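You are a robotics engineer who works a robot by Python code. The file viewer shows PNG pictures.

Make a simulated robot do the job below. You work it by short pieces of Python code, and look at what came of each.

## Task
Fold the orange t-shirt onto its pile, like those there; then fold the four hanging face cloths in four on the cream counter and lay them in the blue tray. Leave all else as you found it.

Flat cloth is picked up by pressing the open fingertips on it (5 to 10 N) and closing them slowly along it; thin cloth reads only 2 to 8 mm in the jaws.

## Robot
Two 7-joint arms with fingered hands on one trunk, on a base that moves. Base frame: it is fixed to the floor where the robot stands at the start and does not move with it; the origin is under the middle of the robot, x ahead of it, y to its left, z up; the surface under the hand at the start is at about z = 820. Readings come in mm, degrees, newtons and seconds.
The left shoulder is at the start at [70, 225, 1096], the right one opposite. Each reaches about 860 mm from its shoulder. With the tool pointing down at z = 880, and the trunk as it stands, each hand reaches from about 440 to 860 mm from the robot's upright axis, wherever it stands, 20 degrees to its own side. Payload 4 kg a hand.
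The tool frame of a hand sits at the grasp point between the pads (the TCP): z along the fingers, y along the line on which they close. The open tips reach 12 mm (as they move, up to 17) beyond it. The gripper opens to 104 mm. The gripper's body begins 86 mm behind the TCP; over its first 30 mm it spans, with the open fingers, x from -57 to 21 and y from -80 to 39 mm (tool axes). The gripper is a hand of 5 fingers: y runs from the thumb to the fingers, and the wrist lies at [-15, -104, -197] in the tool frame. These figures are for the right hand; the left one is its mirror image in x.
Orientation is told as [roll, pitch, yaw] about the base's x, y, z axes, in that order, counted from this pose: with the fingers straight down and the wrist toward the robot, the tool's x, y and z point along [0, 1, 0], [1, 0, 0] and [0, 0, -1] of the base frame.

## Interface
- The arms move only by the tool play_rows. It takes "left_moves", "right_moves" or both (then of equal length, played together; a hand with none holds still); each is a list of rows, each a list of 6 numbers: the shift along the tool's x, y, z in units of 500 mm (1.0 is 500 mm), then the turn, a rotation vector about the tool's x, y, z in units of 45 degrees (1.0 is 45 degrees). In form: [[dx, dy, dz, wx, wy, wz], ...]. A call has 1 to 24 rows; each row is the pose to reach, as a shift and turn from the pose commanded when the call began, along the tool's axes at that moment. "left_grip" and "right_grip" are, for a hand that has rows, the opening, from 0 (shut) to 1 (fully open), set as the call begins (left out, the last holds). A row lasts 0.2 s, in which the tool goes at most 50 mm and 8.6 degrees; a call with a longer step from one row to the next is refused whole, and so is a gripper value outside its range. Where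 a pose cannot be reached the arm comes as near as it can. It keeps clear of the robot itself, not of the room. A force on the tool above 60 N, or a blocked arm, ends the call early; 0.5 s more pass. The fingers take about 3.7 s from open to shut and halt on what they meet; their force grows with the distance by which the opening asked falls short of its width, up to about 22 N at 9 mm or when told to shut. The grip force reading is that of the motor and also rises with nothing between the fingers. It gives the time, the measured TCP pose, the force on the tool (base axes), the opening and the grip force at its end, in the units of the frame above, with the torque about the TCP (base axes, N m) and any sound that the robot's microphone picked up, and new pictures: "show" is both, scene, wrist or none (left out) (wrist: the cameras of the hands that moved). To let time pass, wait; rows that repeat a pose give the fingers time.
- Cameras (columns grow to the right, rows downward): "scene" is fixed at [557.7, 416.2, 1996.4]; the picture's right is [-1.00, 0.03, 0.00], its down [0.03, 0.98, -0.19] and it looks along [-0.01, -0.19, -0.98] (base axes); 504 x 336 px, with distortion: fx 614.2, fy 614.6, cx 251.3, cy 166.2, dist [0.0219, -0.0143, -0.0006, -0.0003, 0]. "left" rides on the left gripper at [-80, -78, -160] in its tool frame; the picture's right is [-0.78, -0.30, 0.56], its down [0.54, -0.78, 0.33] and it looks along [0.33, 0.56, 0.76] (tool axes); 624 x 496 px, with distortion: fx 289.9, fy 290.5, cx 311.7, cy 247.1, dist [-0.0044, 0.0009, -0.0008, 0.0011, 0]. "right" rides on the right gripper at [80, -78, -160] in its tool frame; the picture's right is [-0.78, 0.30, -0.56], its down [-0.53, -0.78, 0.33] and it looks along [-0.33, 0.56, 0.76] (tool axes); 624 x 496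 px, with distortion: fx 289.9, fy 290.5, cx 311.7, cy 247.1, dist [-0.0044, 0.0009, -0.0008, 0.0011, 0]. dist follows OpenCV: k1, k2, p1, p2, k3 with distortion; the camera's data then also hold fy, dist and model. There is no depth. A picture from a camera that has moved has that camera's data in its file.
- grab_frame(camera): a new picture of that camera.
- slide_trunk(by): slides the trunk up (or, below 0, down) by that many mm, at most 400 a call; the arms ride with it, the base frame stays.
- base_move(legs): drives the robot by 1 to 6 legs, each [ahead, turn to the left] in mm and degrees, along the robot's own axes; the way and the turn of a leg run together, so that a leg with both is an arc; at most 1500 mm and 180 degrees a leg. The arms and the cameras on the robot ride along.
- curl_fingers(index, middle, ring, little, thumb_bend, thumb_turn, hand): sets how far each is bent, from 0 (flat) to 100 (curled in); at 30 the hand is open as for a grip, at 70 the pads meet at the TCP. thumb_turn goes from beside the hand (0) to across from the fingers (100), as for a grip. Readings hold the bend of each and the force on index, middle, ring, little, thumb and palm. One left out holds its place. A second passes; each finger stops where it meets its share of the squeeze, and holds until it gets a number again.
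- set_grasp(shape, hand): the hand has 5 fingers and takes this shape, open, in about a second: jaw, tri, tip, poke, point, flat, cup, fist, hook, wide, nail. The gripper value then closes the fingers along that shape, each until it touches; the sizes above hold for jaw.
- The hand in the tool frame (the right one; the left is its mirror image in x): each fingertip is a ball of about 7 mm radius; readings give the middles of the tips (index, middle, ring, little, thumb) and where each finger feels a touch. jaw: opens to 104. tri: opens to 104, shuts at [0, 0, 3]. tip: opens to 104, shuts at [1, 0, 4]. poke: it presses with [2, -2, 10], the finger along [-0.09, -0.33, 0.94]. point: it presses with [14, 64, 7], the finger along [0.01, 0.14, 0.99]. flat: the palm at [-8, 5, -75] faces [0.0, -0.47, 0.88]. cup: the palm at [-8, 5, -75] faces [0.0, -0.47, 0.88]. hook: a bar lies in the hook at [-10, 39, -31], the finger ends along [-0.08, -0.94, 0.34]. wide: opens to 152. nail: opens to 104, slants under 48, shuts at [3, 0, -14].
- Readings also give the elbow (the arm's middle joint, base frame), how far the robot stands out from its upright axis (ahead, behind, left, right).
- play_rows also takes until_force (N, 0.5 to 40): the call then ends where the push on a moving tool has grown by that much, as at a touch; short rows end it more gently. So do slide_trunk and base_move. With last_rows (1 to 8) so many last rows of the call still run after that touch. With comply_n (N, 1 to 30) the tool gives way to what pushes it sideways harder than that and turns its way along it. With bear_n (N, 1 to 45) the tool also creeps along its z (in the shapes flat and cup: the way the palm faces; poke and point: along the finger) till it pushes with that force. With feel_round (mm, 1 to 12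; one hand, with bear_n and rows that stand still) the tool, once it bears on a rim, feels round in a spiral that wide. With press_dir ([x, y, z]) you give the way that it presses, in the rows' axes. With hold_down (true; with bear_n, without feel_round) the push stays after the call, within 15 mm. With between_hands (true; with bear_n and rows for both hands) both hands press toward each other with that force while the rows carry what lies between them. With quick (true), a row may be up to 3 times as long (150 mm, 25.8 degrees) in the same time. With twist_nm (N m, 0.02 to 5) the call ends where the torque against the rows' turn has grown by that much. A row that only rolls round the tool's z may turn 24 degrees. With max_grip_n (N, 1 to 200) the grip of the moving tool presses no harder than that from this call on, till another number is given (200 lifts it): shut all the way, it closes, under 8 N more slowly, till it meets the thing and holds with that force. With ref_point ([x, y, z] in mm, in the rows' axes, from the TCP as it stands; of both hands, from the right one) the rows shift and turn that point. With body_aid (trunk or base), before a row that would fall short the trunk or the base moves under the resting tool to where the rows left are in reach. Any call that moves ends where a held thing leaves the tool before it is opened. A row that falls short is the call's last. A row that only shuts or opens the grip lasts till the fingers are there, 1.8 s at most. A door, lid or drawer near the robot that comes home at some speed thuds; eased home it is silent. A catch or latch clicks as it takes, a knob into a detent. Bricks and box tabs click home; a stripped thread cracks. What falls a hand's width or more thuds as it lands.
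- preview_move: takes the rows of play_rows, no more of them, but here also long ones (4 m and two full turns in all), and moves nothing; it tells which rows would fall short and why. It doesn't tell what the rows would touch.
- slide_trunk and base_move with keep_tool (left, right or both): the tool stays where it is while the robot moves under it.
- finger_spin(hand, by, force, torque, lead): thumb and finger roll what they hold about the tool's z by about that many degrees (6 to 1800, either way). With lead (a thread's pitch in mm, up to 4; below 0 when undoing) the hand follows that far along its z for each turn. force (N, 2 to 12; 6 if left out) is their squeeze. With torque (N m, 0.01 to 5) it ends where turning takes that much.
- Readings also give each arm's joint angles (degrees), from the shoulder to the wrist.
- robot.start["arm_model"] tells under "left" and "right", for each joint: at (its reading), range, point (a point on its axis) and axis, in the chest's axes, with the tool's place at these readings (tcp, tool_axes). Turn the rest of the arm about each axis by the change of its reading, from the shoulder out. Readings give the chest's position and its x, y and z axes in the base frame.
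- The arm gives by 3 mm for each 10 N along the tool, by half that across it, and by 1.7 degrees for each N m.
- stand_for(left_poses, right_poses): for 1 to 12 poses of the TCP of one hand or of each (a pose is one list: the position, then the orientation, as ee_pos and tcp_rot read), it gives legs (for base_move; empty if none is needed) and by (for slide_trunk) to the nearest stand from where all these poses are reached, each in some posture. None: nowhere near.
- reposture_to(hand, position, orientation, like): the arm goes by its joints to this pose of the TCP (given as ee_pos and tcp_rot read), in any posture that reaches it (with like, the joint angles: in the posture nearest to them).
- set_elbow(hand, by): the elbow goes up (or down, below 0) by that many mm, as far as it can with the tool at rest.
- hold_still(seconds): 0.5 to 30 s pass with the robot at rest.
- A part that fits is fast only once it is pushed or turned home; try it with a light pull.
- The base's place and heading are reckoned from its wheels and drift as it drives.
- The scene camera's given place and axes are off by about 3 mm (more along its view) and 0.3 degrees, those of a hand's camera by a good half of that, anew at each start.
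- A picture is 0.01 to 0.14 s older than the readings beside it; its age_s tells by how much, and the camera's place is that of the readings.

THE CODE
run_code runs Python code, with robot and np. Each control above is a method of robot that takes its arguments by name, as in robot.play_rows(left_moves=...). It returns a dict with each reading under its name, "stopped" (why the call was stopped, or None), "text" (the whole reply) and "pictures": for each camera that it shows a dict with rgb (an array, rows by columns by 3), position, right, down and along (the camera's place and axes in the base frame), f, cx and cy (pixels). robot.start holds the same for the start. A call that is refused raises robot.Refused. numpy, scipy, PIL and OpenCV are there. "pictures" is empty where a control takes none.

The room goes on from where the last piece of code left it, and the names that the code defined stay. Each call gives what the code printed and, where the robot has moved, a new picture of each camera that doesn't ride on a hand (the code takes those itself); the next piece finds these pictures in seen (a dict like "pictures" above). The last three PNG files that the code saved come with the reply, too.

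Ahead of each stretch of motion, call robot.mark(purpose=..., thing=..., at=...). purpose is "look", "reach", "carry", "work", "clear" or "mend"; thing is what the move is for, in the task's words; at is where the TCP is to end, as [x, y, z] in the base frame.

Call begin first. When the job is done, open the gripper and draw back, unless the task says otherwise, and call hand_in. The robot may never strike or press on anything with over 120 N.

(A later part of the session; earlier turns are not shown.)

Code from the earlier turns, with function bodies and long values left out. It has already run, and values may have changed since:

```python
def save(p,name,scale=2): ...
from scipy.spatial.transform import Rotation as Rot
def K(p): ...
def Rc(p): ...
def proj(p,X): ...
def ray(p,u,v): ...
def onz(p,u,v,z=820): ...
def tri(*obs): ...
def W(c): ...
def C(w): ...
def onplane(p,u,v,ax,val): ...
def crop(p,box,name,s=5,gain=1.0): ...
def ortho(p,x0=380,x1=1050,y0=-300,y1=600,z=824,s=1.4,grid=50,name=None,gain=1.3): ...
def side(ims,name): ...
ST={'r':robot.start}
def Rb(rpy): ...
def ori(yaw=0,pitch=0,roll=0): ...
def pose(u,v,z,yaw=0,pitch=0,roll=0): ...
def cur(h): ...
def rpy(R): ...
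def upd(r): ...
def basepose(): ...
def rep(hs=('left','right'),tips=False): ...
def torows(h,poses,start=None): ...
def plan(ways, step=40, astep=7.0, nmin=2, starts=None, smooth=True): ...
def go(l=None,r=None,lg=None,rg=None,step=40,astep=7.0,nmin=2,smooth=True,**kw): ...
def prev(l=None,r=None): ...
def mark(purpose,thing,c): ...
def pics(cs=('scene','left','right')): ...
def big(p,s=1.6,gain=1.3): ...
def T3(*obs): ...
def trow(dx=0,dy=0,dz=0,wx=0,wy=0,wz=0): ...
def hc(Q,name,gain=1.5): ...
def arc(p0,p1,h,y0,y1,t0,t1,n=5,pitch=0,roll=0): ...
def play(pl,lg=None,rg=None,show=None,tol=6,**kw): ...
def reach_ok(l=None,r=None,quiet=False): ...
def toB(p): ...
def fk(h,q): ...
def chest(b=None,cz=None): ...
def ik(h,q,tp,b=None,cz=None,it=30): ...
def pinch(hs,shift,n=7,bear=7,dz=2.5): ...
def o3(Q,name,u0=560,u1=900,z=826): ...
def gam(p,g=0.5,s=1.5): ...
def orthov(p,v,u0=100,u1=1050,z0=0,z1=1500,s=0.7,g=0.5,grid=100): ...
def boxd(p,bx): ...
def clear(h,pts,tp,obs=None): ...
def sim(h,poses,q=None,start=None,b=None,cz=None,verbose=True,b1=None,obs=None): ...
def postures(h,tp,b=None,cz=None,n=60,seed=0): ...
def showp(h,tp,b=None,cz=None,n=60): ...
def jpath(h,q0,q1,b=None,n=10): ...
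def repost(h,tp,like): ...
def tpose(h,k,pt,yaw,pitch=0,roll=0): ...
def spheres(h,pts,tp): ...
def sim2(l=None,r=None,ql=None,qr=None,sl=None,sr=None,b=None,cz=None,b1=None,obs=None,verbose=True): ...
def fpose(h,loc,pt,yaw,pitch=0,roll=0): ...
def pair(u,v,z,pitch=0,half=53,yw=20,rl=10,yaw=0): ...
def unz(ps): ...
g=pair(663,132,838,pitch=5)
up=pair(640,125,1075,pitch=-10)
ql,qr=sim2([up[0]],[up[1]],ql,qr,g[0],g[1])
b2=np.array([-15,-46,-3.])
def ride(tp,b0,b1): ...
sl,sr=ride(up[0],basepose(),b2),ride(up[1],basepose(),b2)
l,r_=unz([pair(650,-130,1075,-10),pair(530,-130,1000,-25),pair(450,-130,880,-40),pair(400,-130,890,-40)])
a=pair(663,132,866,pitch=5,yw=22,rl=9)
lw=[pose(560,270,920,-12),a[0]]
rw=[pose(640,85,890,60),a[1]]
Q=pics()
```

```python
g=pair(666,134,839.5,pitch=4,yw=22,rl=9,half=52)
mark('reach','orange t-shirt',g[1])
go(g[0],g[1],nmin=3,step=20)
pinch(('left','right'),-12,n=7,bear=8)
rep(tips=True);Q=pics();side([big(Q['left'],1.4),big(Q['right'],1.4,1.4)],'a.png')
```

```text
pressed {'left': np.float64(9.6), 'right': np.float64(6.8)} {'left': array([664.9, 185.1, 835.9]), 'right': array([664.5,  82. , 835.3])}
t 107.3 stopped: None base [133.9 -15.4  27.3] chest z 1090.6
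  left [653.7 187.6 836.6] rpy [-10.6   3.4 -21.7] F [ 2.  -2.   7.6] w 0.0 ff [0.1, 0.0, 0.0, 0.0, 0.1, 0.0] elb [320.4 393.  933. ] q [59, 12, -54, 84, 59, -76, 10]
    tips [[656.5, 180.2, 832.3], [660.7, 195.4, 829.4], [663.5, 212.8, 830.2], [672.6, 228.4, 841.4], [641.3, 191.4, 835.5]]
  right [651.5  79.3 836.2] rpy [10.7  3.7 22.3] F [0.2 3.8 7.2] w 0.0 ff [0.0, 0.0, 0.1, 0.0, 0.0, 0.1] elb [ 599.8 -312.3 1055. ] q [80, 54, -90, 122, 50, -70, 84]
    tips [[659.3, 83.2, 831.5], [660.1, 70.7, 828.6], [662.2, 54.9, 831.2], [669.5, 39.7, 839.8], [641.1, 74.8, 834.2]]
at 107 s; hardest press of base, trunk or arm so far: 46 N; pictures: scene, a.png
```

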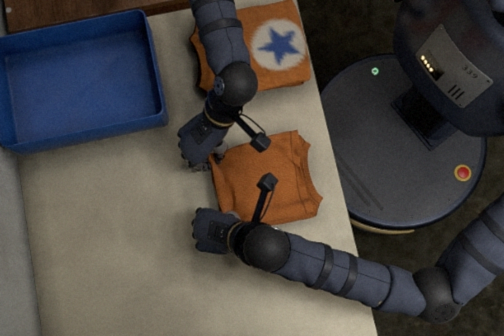

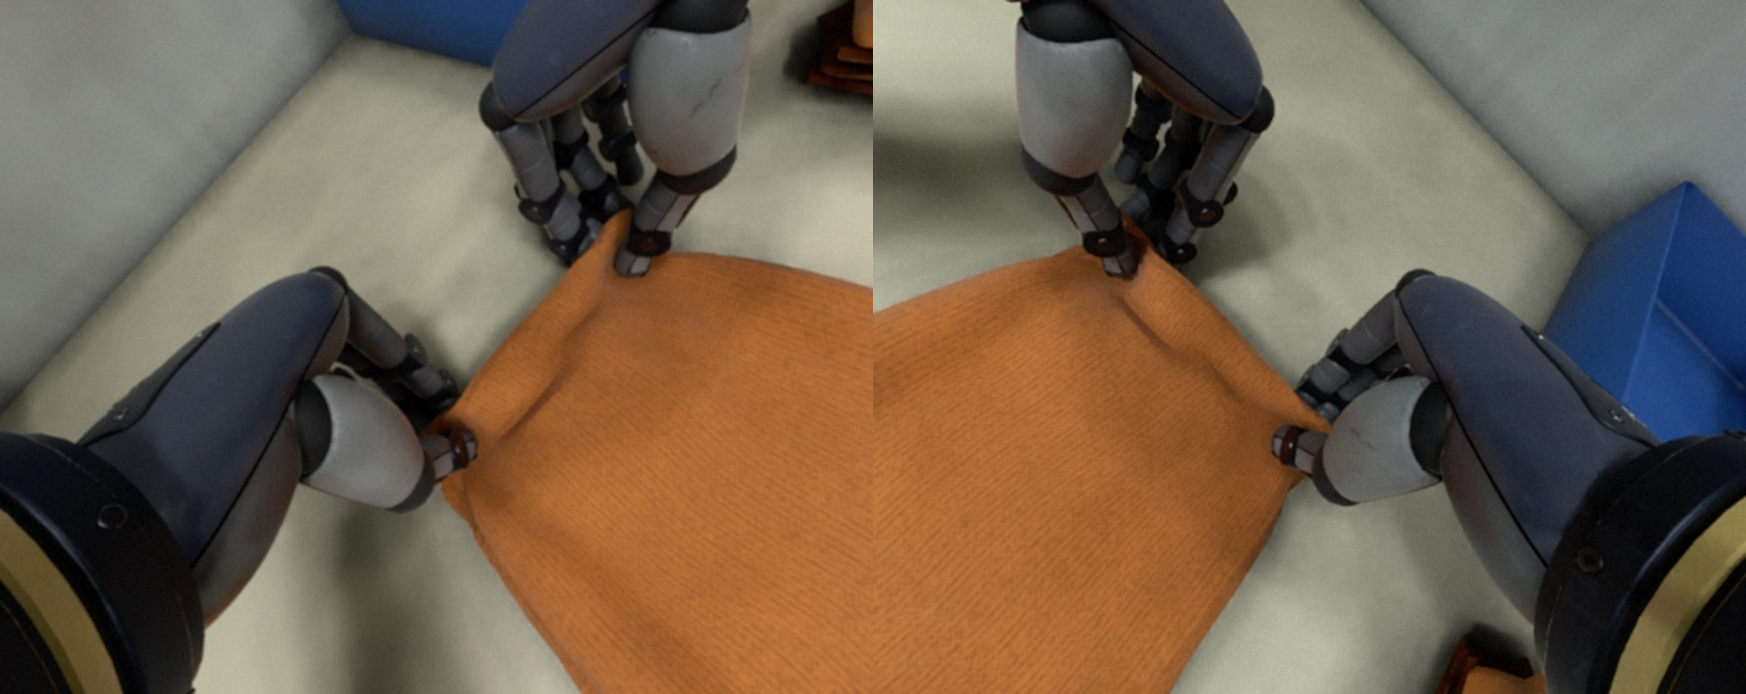

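```python
PP=lambda u,v,z,pitch=0,yaw=0: pair(u,v,z,pitch,half=54,yw=22,rl=9,yaw=yaw)
l,r_=unz([PP(645,131,885,2),PP(610,110,1000,-5),PP(595,95,1065,-8)])
sim2(l,r_)
mark('carry','orange t-shirt',r_[-1])
if reach_ok(l,r_): go(l,r_,step=24)
rep();Q=pics();side([big(Q['left'],1.4),big(Q['right'],1.4,1.4)],'a.png')
```

```text
gap 18
    l [645. 185. 885.] err 0 q [62, 13, -52, 90, 61, -81, 14] elb [326. 403. 949.] {}
    r [645.  77. 885.] err 0 q [86, 54, -87, 126, 54, -76, 85] elb [ 603. -314. 1075.] {}
gap 18
    l [ 610.  164. 1000.] err 0 q [70, 14, -47, 102, 63, -89, 24] elb [338. 414. 991.] {'cloths': 26}
    r [ 610.   56. 1000.] err 0 q [99, 55, -79, 135, 66, -90, 86] elb [ 598. -319. 1128.] {}
gap 18
    l [ 595.  149. 1065.] err 0 q [77, 11, -44, 104, 65, -93, 29] elb [ 355.  408. 1029.] {'cloths': 18}
    r [ 595.   41. 1065.] err 0 q [108, 54, -73, 135, 76, -96, 85] elb [ 592. -321. 1160.] {}
t 110.0 stopped: None base [134.  -15.4  27.3] chest z 1093.4
  left [ 596.4  149.8 1059.5] rpy [ -6.1  -7.  -22.5] F [ 0.4 -1.5 -1.6] w 0.0 ff [0.1, 0.1, 0.0, 0.1, 0.0, 0.1] elb [ 348.5  413.3 1033. ] q [77, 12, -46, 103, 66, -91, 28]
  right [ 597.3   41.4 1060.6] rpy [ 5.7 -7.4 22.2] F [-0.2  2.5 -1.3] w 0.0 ff [0.0, 0.0, 0.1, 0.1, 0.0, 0.1] elb [ 591.  -321.9 1158. ] q [106, 55, -73, 135, 74, -96, 84]
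at 111 s; hardest press of base, trunk or arm so far: 46 N; pictures: scene, a.png
```

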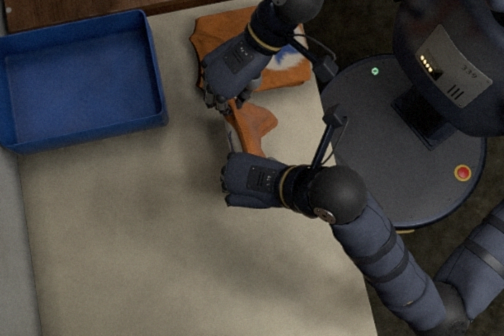

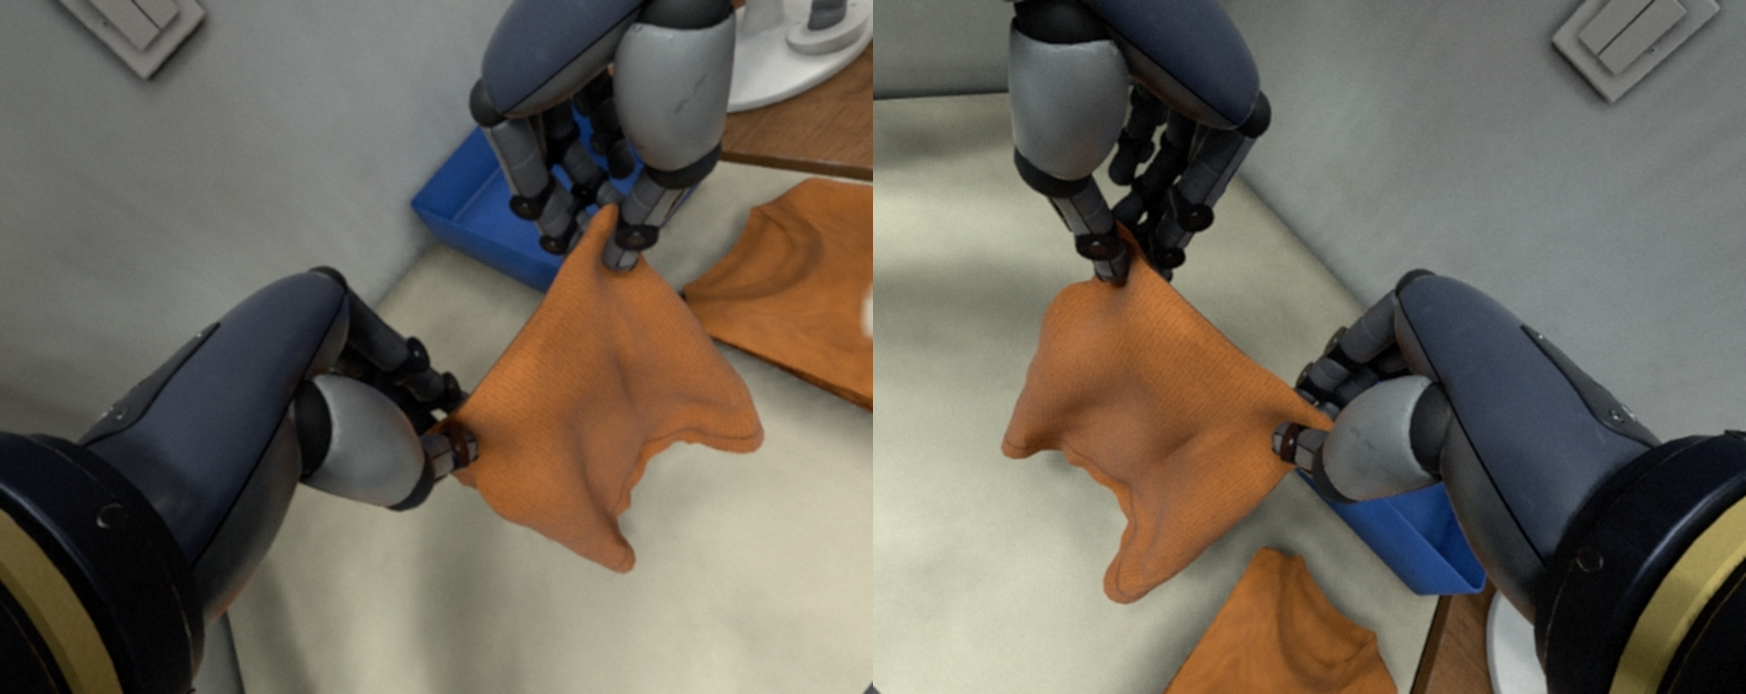

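```python
b2=np.array([-56,-56,-4.])
ql,qr=sim2([cur('left')],[cur('right')],b=basepose(),b1=b2)
l,r_=unz([PP(650,-130,1070,-10),PP(540,-130,1000,-25),PP(455,-130,882,-45),PP(400,-130,890,-45)])
sim2(l,r_,ql,qr,b=b2);
```

```text
gap 18
    l [ 596.  150. 1060.] err 0 q [73, 41, -34, 87, 66, -88, 14] elb [ 293.  354. 1036.] {'cloths': 27}
    r [ 597.   41. 1061.] err 0 q [100, 0, -78, 62, 71, -67, 41] elb [ 322. -287. 1157.] {}
gap 18
    l [ 650.  -76. 1070.] err 0 q [84, 12, -47, 68, 49, -81, 25] elb [ 358.  192. 1074.] {}
    r [ 650. -184. 1070.] err 0 q [97, 24, -73, 65, 80, -65, 17] elb [ 295. -425. 1136.] {}
gap 18
    l [ 540.  -76. 1000.] err 0 q [67, 24, -53, 112, 30, -82, 46] elb [324. 265. 982.] {}
    r [ 540. -184. 1000.] err 0 q [86, 46, -77, 112, 50, -55, 48] elb [ 226. -525. 1082.] {}
gap 18
    l [455. -76. 882.] err 0 q [42, 31, -71, 129, -19, -73, 60] elb [241. 305. 883.] {}
    r [ 455. -184.  882.] err 0 q [54, 55, -79, 132, -14, -52, 73] elb [ 149. -554.  974.] {}
gap 18
    l [400. -76. 890.] err 0 q [39, 30, -74, 138, -24, -82, 57] elb [231. 298. 869.] {}
    r [ 400. -184.  890.] err 16 q [59, 58, -90, 139, -21, -57, 80] elb [ 144. -565.  994.] {}
at 111 s; hardest press of base, trunk or arm so far: 46 N; pictures: none, as the robot has not moved
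```

```python
mark('carry','orange t-shirt',cur('right'))
r=upd(robot.base_move(legs=[[-196,-31]],keep_tool='both'))
rep();Q=pics();side([big(Q['left'],1.4),big(Q['right'],1.4,1.4)],'a.png')
side([ortho(Q['left'],400,720,-280,0,z=856,s=2.1,grid=20),ortho(Q['right'],400,720,-280,0,z=856,s=2.1,grid=20),ortho(Q['scene'],400,720,-280,0,z=856,s=2.1,grid=20)],'b.png')
```

```text
t 116.2 stopped: None base [-60.4 -62.8  -4.8] chest z 1093.7
  left [ 597.1  135.  1059.2] rpy [ -6.2  -6.9 -23.6] F [ 2.5 -1.5 -2. ] w 0.0 ff [0.1, 0.0, 0.1, 0.1, 0.0, 0.0] elb [ 297.2  343.4 1035. ] q [73, 40, -34, 87, 65, -88, 13]
  right [ 595.4   26.6 1059.8] rpy [ 5.6 -7.2 20.8] F [-0.4  3.3 -2.3] w 0.0 ff [0.0, 0.0, 0.0, 0.0, 0.1, 0.0] elb [ 313.4 -294.8 1157. ] q [100, 0, -78, 62, 70, -67, 41]
at 117 s; hardest press of base, trunk or arm so far: 46 N; pictures: scene, a.png, b.png
```

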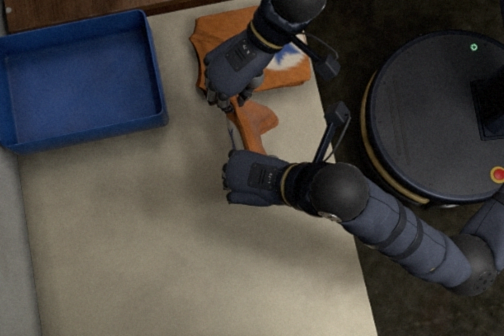

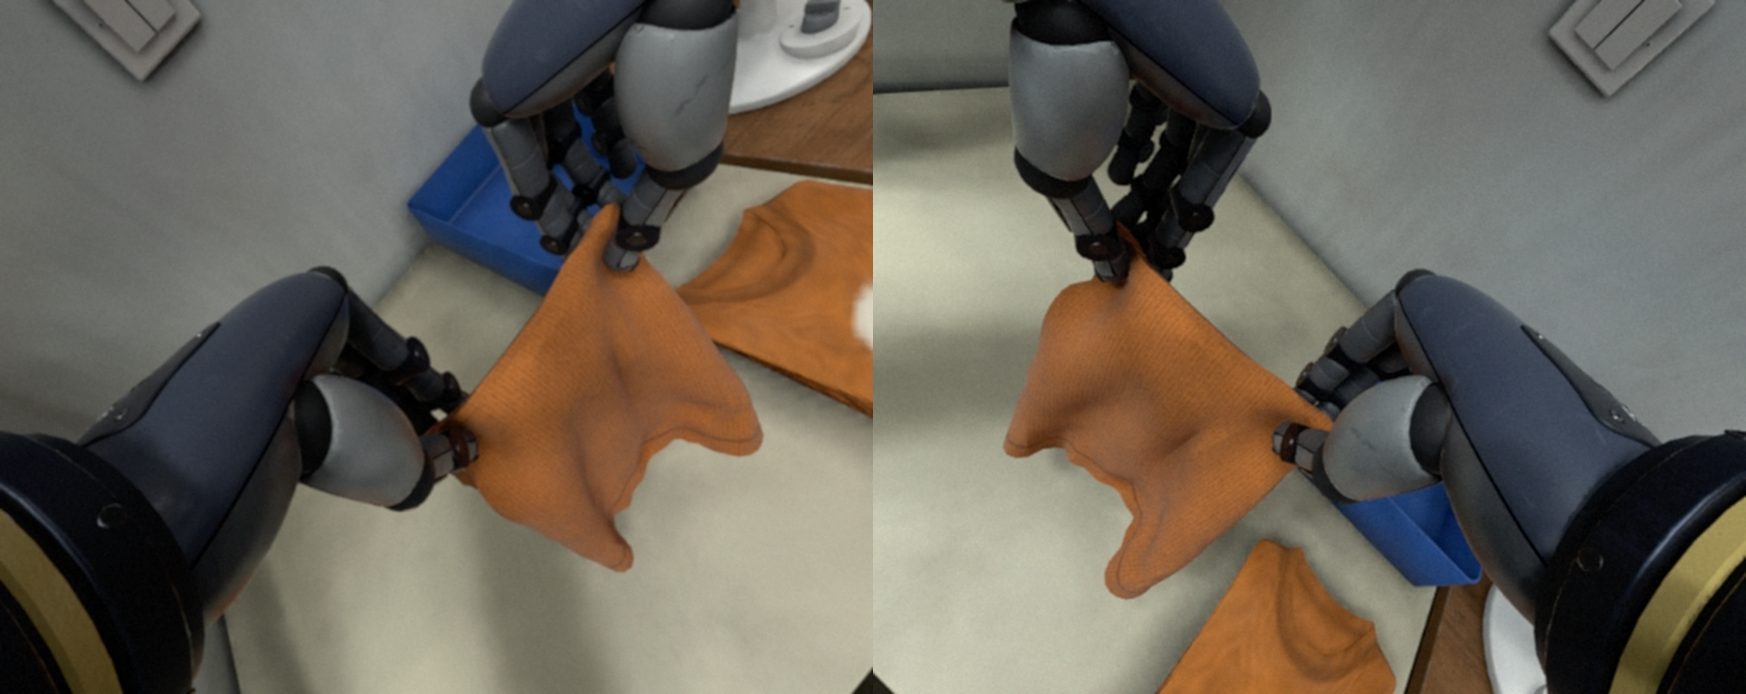

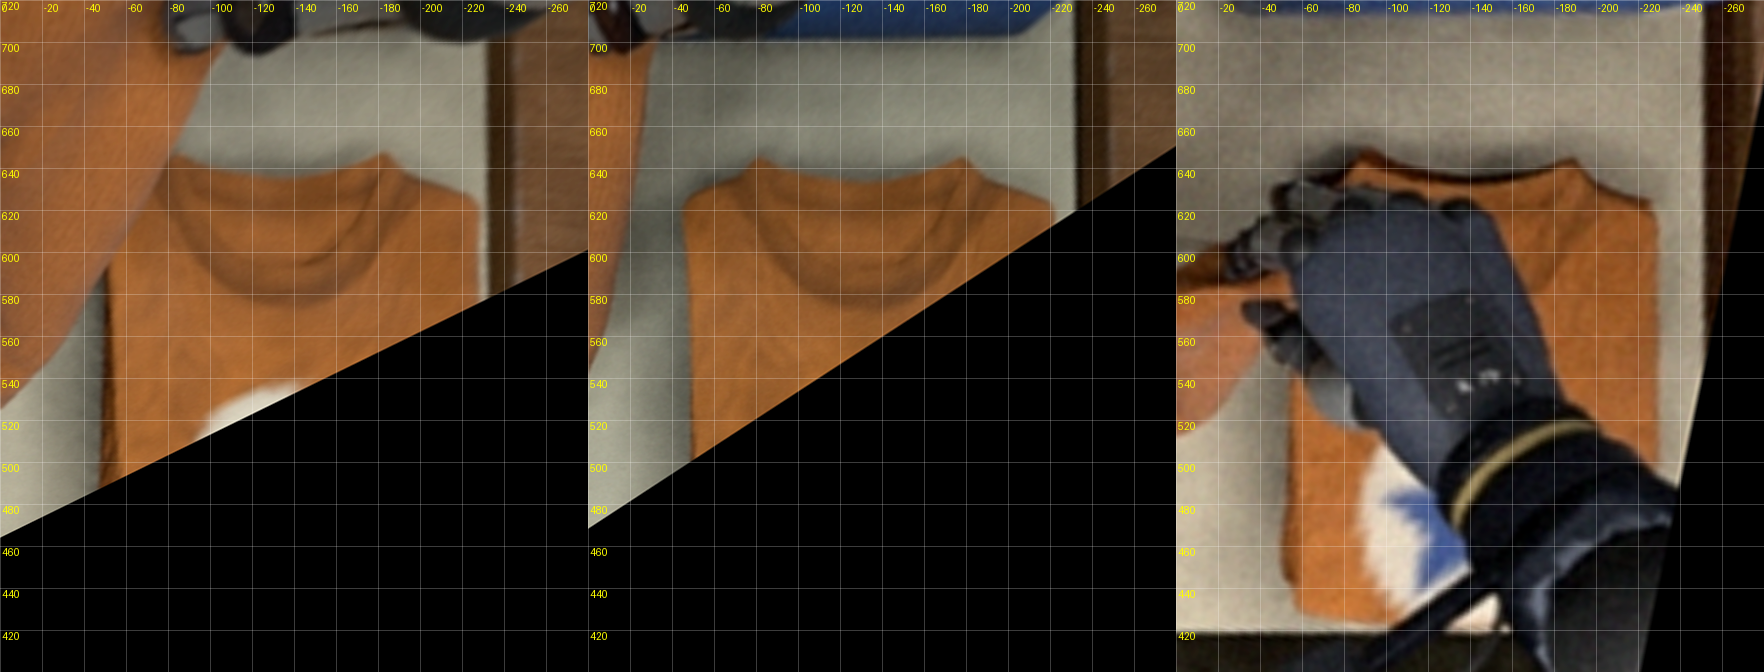

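```python
Lq,Rq=Q['left'],Q['right']
for l_,r_ in [((628,571),(1010,456)),((757,452),(1122,597)),((680,440),(1128,510)),((632,490),(1068,452))]:
    print(T3((Lq,l_[0]/1.4,l_[1]/1.4),(Rq,(r_[0]-873)/1.4,r_[1]/1.4)))
print(T3((Lq,744/1.4,209/1.4),(Rq,(1370-873)/1.4,622/1.4)))
crop(Lq,(290,130,570,430),'a.png',3.3,1.5);crop(Rq,(70,140,350,440),'b.png',3.3,1.5)
```

```text
(array([531.3, 136. , 877.1]), [0.1, 0.1])
(array([523.7,  11.2, 852.2]), [1.1, 1.1])
(array([546.3,  53.1, 934.5]), [0.3, 0.3])
(array([539.1,  97.8, 966.7]), [1.4, 1.4])
(array([ 630.2, -154.5,  889.9]), [2.0, 2.0])
at 117 s; hardest press of base, trunk or arm so far: 46 N; pictures: a.png, b.png
```

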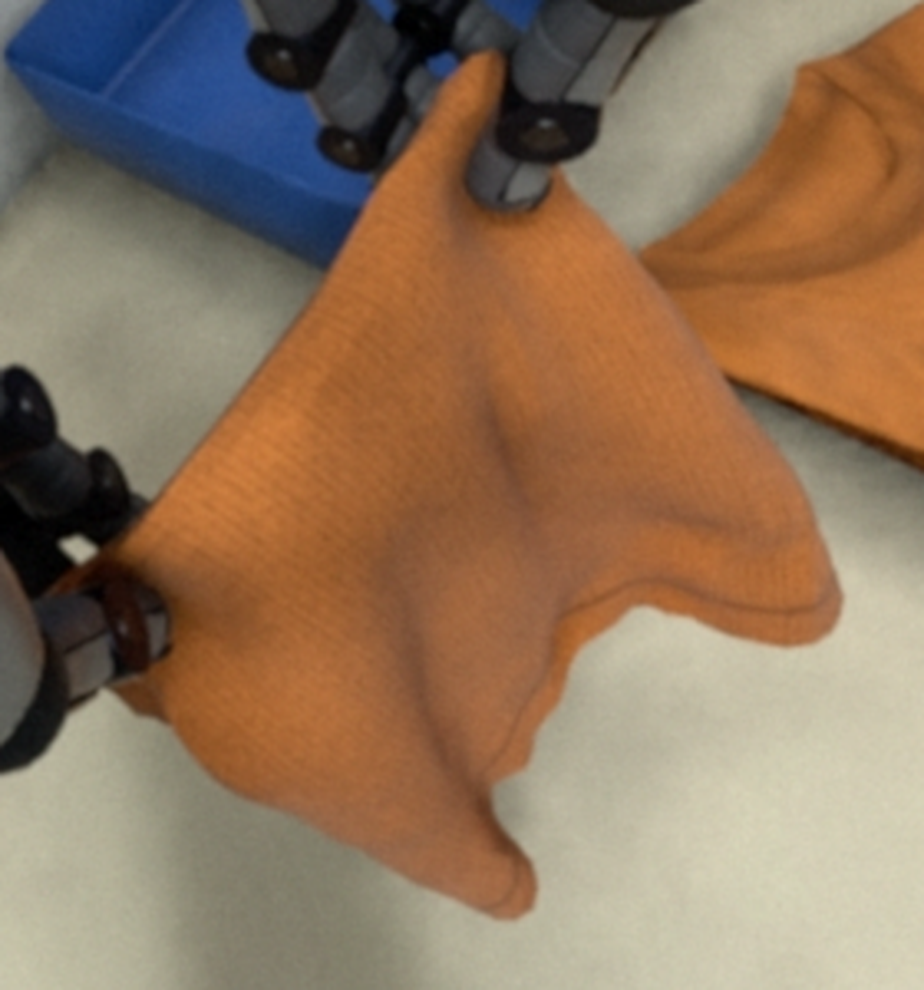

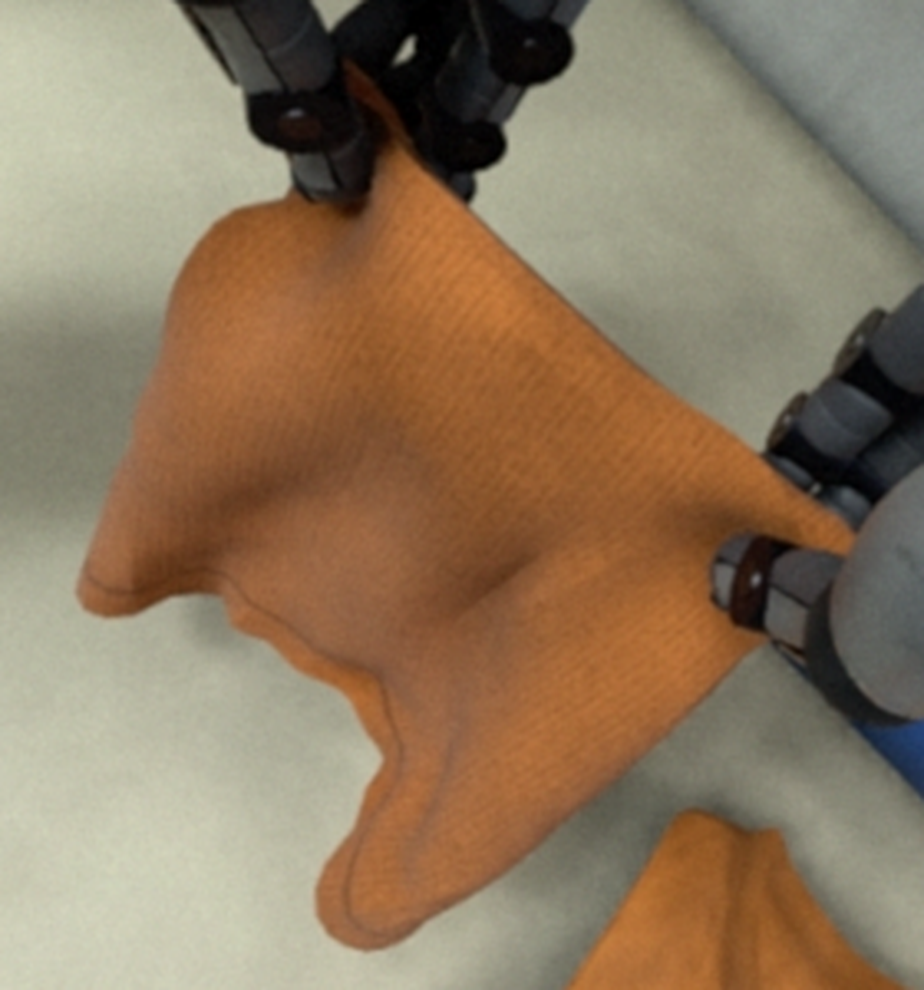

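```python
l,r_=unz([PP(660,0,1115,-25),PP(735,-135,1120,-40),PP(680,-135,1050,-40),PP(600,-135,982,-42)])
ql,qr=sim2(l,r_)
mark('carry','orange t-shirt',r_[-1])
if reach_ok(l,r_):
    go(l[:2],r_[:2],step=32)
    rep();Q=pics();side([big(Q['left'],1.4),big(Q['right'],1.4,1.4)],'a.png');big(Q['scene'],2.5).save('b.png')
```

```text
gap 18
    l [ 660.   54. 1115.] err 0 q [78, 30, -38, 83, 50, -75, 15] elb [ 329.  286. 1050.] {}
    r [ 660.  -54. 1115.] err 0 q [101, 10, -78, 64, 63, -55, 33] elb [ 308. -355. 1161.] {}
gap 18
    l [ 735.  -81. 1120.] err 0 q [81, 12, -46, 66, 30, -55, 20] elb [ 355.  182. 1056.] {}
    r [ 735. -189. 1120.] err 0 q [96, 21, -76, 60, 64, -35, 16] elb [ 293. -421. 1129.] {}
gap 18
    l [ 680.  -81. 1050.] err 0 q [69, 18, -47, 86, 21, -59, 29] elb [336. 218. 991.] {}
    r [ 680. -189. 1050.] err 0 q [87, 32, -77, 82, 44, -37, 36] elb [ 268. -473. 1085.] {}
gap 18
    l [600. -81. 982.] err 0 q [55, 23, -50, 107, 9, -64, 39] elb [297. 250. 927.] {}
    r [ 600. -189.  982.] err 0 q [74, 41, -73, 105, 22, -42, 52] elb [ 226. -515. 1028.] {}
t 119.3 stopped: None base [-60.4 -62.8  -4.8] chest z 1093.0
  left [ 735.3  -81.3 1120.6] rpy [  8.5 -36.7 -27.7] F [-0.  -0.6  1.5] w 0.0 ff [0.0, 0.1, 0.1, 0.0, 0.0, 0.0] elb [ 355.   180.4 1056. ] q [81, 11, -45, 65, 29, -55, 20]
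  right [ 735.2 -189.6 1119.7] rpy [ -8.5 -36.4  28.1] F [-0.5  4.  -0.6] w 0.0 ff [0.0, 0.0, 0.0, 0.0, 0.1, 0.1] elb [ 291.  -417.8 1128. ] q [96, 22, -76, 60, 65, -35, 13]
at 120 s; hardest press of base, trunk or arm so far: 46 N; pictures: scene, a.png, b.png
```

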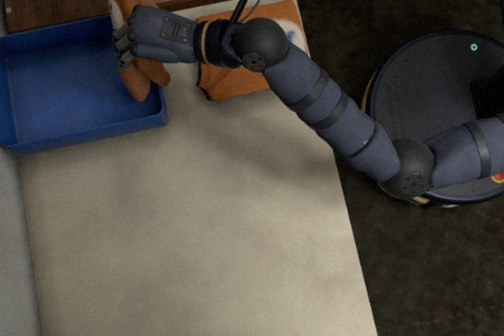

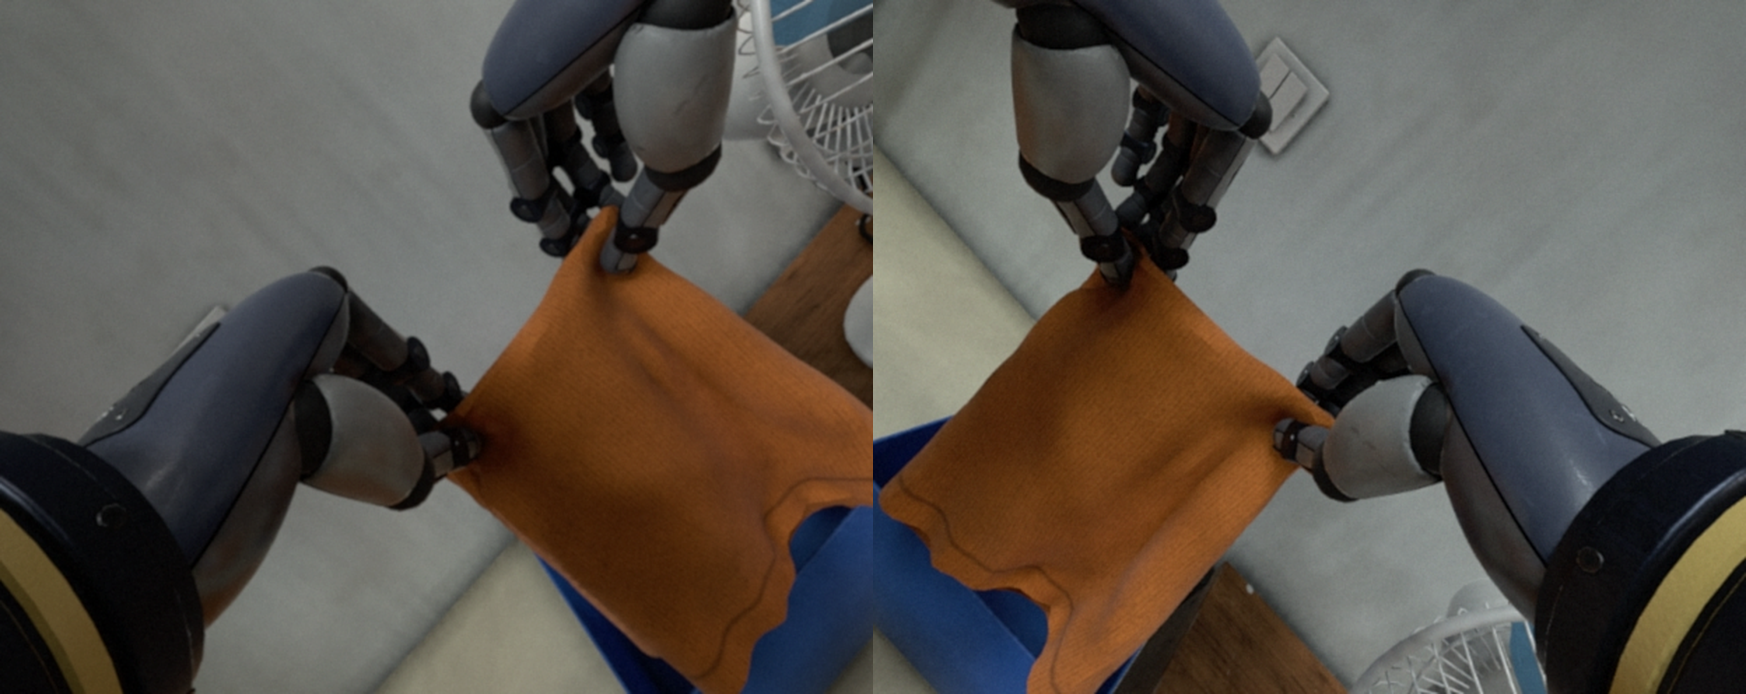

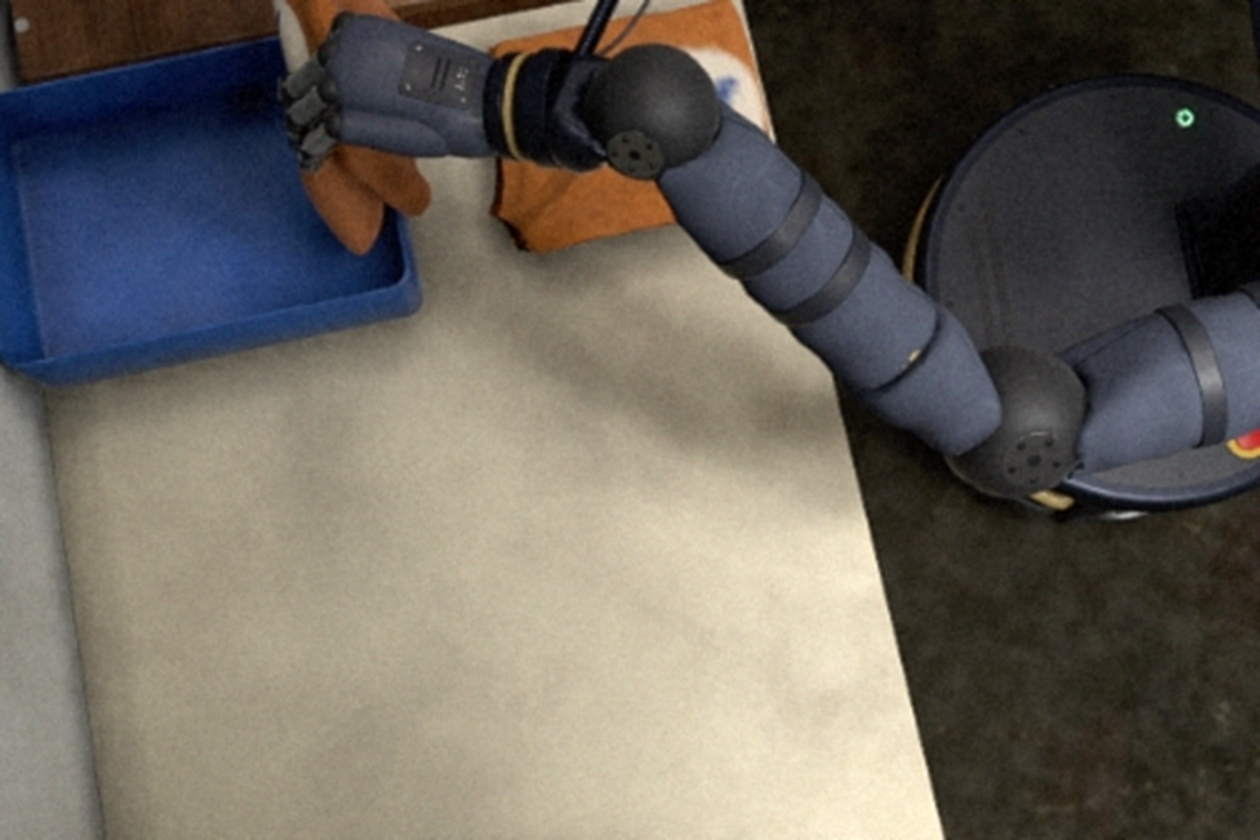

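```python
l,r_=unz([PP(690,-135,1055,-40),PP(600,-135,980,-42)])
go(l,r_,step=18)
rep();Q=pics();side([big(Q['left'],1.4),big(Q['right'],1.4,1.4)],'a.png');crop(Q['scene'],(100,0,330,130),'b.png',6,1.5)
```

```text
t 124.5 stopped: None base [-60.4 -62.8  -4.8] chest z 1094.1
  left [599.4 -80.5 979.7] rpy [  9.5 -38.1 -28.6] F [2.7 0.5 1.4] w 0.0 ff [0.0, 0.1, 0.1, 0.0, 0.1, 0.0] elb [296.8 252.  926. ] q [55, 22, -50, 106, 8, -64, 39]
  right [ 600.1 -187.7  980.2] rpy [ -9.6 -38.6  28.2] F [0.3 2.9 0.8] w 0.0 ff [0.1, 0.0, 0.0, 0.0, 0.1, 0.0] elb [ 222.4 -510.  1019.9] q [72, 41, -71, 105, 22, -42, 50]
at 125 s; hardest press of base, trunk or arm so far: 46 N; pictures: scene, a.png, b.png
```

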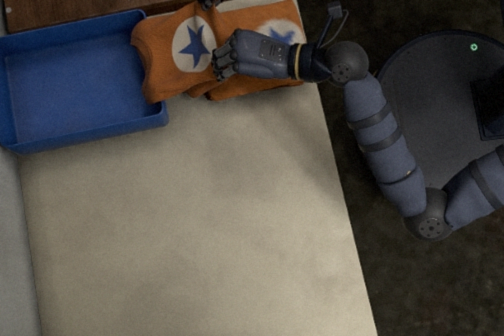

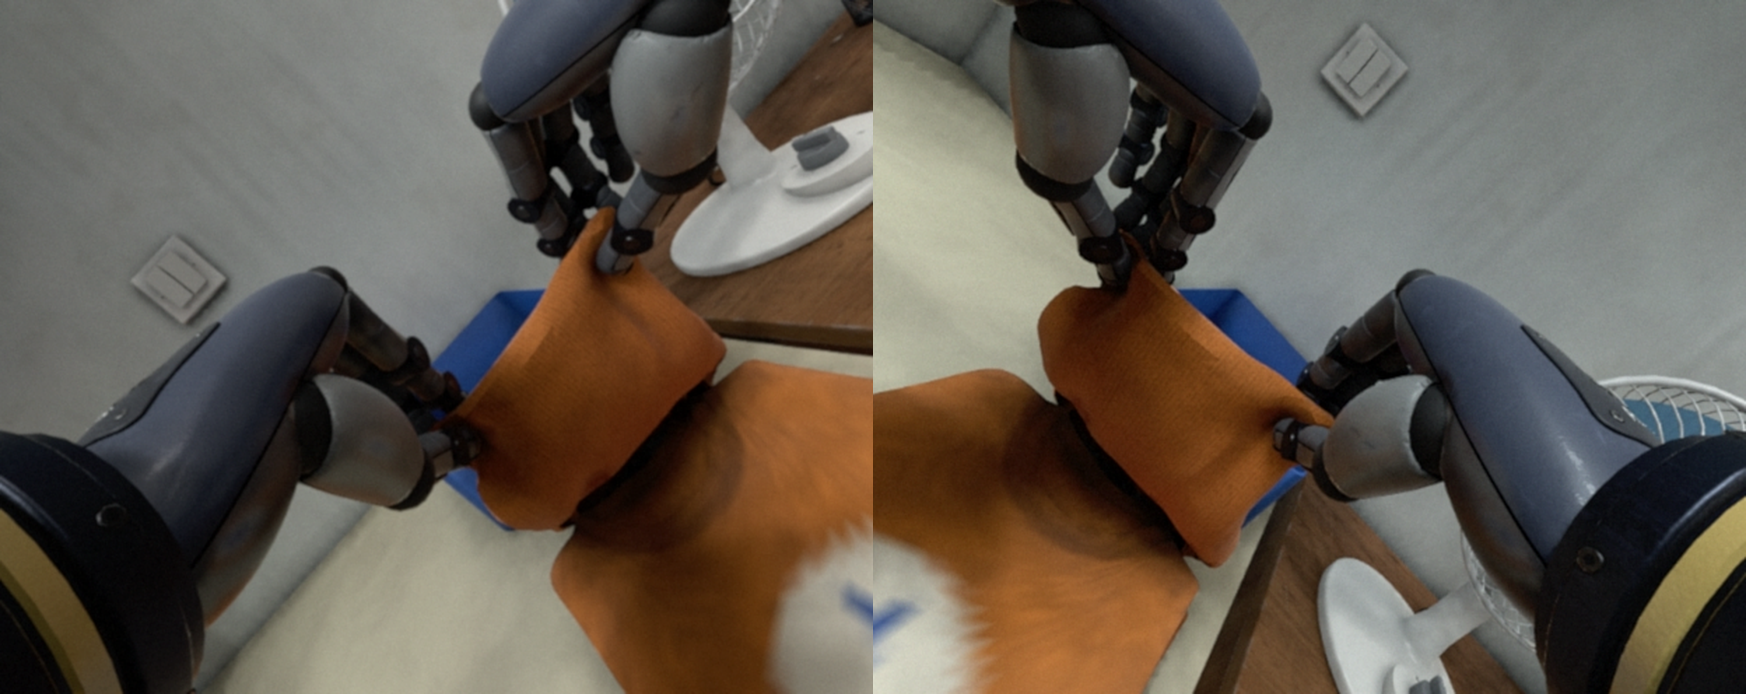

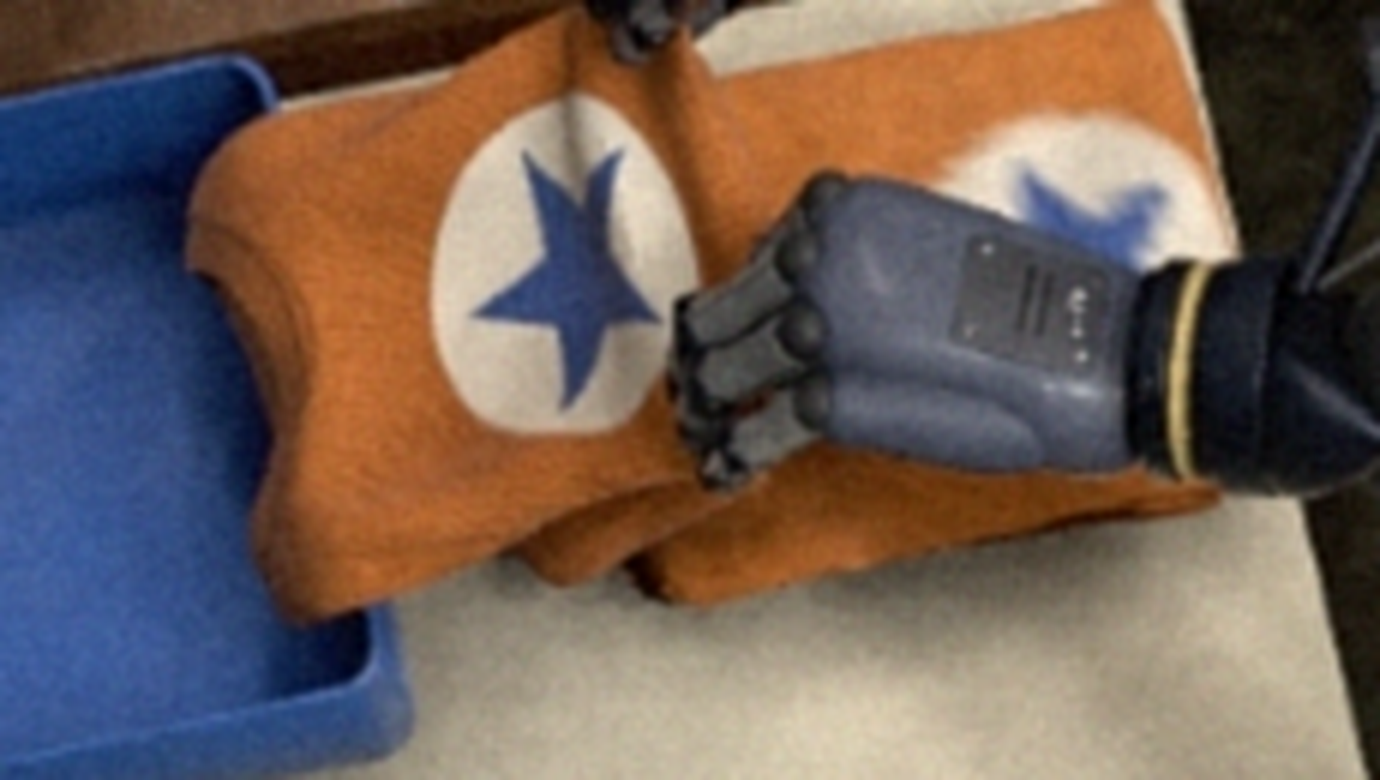

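```python
l,r_=unz([PP(530,-135,938,-44),PP(478,-135,900,-45),PP(460,-135,880,-45)])
if reach_ok(l,r_): go(l,r_,step=16)
rep();Q=pics();side([big(Q['left'],1.4),big(Q['right'],1.4,1.4)],'a.png');crop(Q['scene'],(100,0,330,130),'b.png',6,1.5)
side([ortho(Q['left'],400,720,-280,0,z=868,s=2.1,grid=20),ortho(Q['right'],400,720,-280,0,z=868,s=2.1,grid=20),ortho(Q['scene'],400,720,-280,0,z=868,s=2.1,grid=20)],'c.png')
```

```text
t 128.9 stopped: None base [-60.3 -62.8  -4.8] chest z 1093.9
  left [459.8 -80.8 881.7] rpy [ 11.9 -41.3 -29.9] F [2.5 0.2 4.5] w 0.0 ff [0.0, 0.1, 0.0, 0.0, 1.4, 0.1] elb [206.9 282.6 844. ] q [32, 27, -59, 128, -20, -69, 49]
  right [ 459.6 -189.   880.9] rpy [-11.4 -40.9  29.6] F [-1.   3.   2.1] w 0.0 ff [0.1, 0.1, 0.0, 0.0, 0.0, 0.1] elb [ 129.1 -547.9  946. ] q [46, 52, -69, 130, -10, -49, 65]
at 129 s; hardest press of base, trunk or arm so far: 46 N; pictures: scene, a.png, b.png, c.png
```

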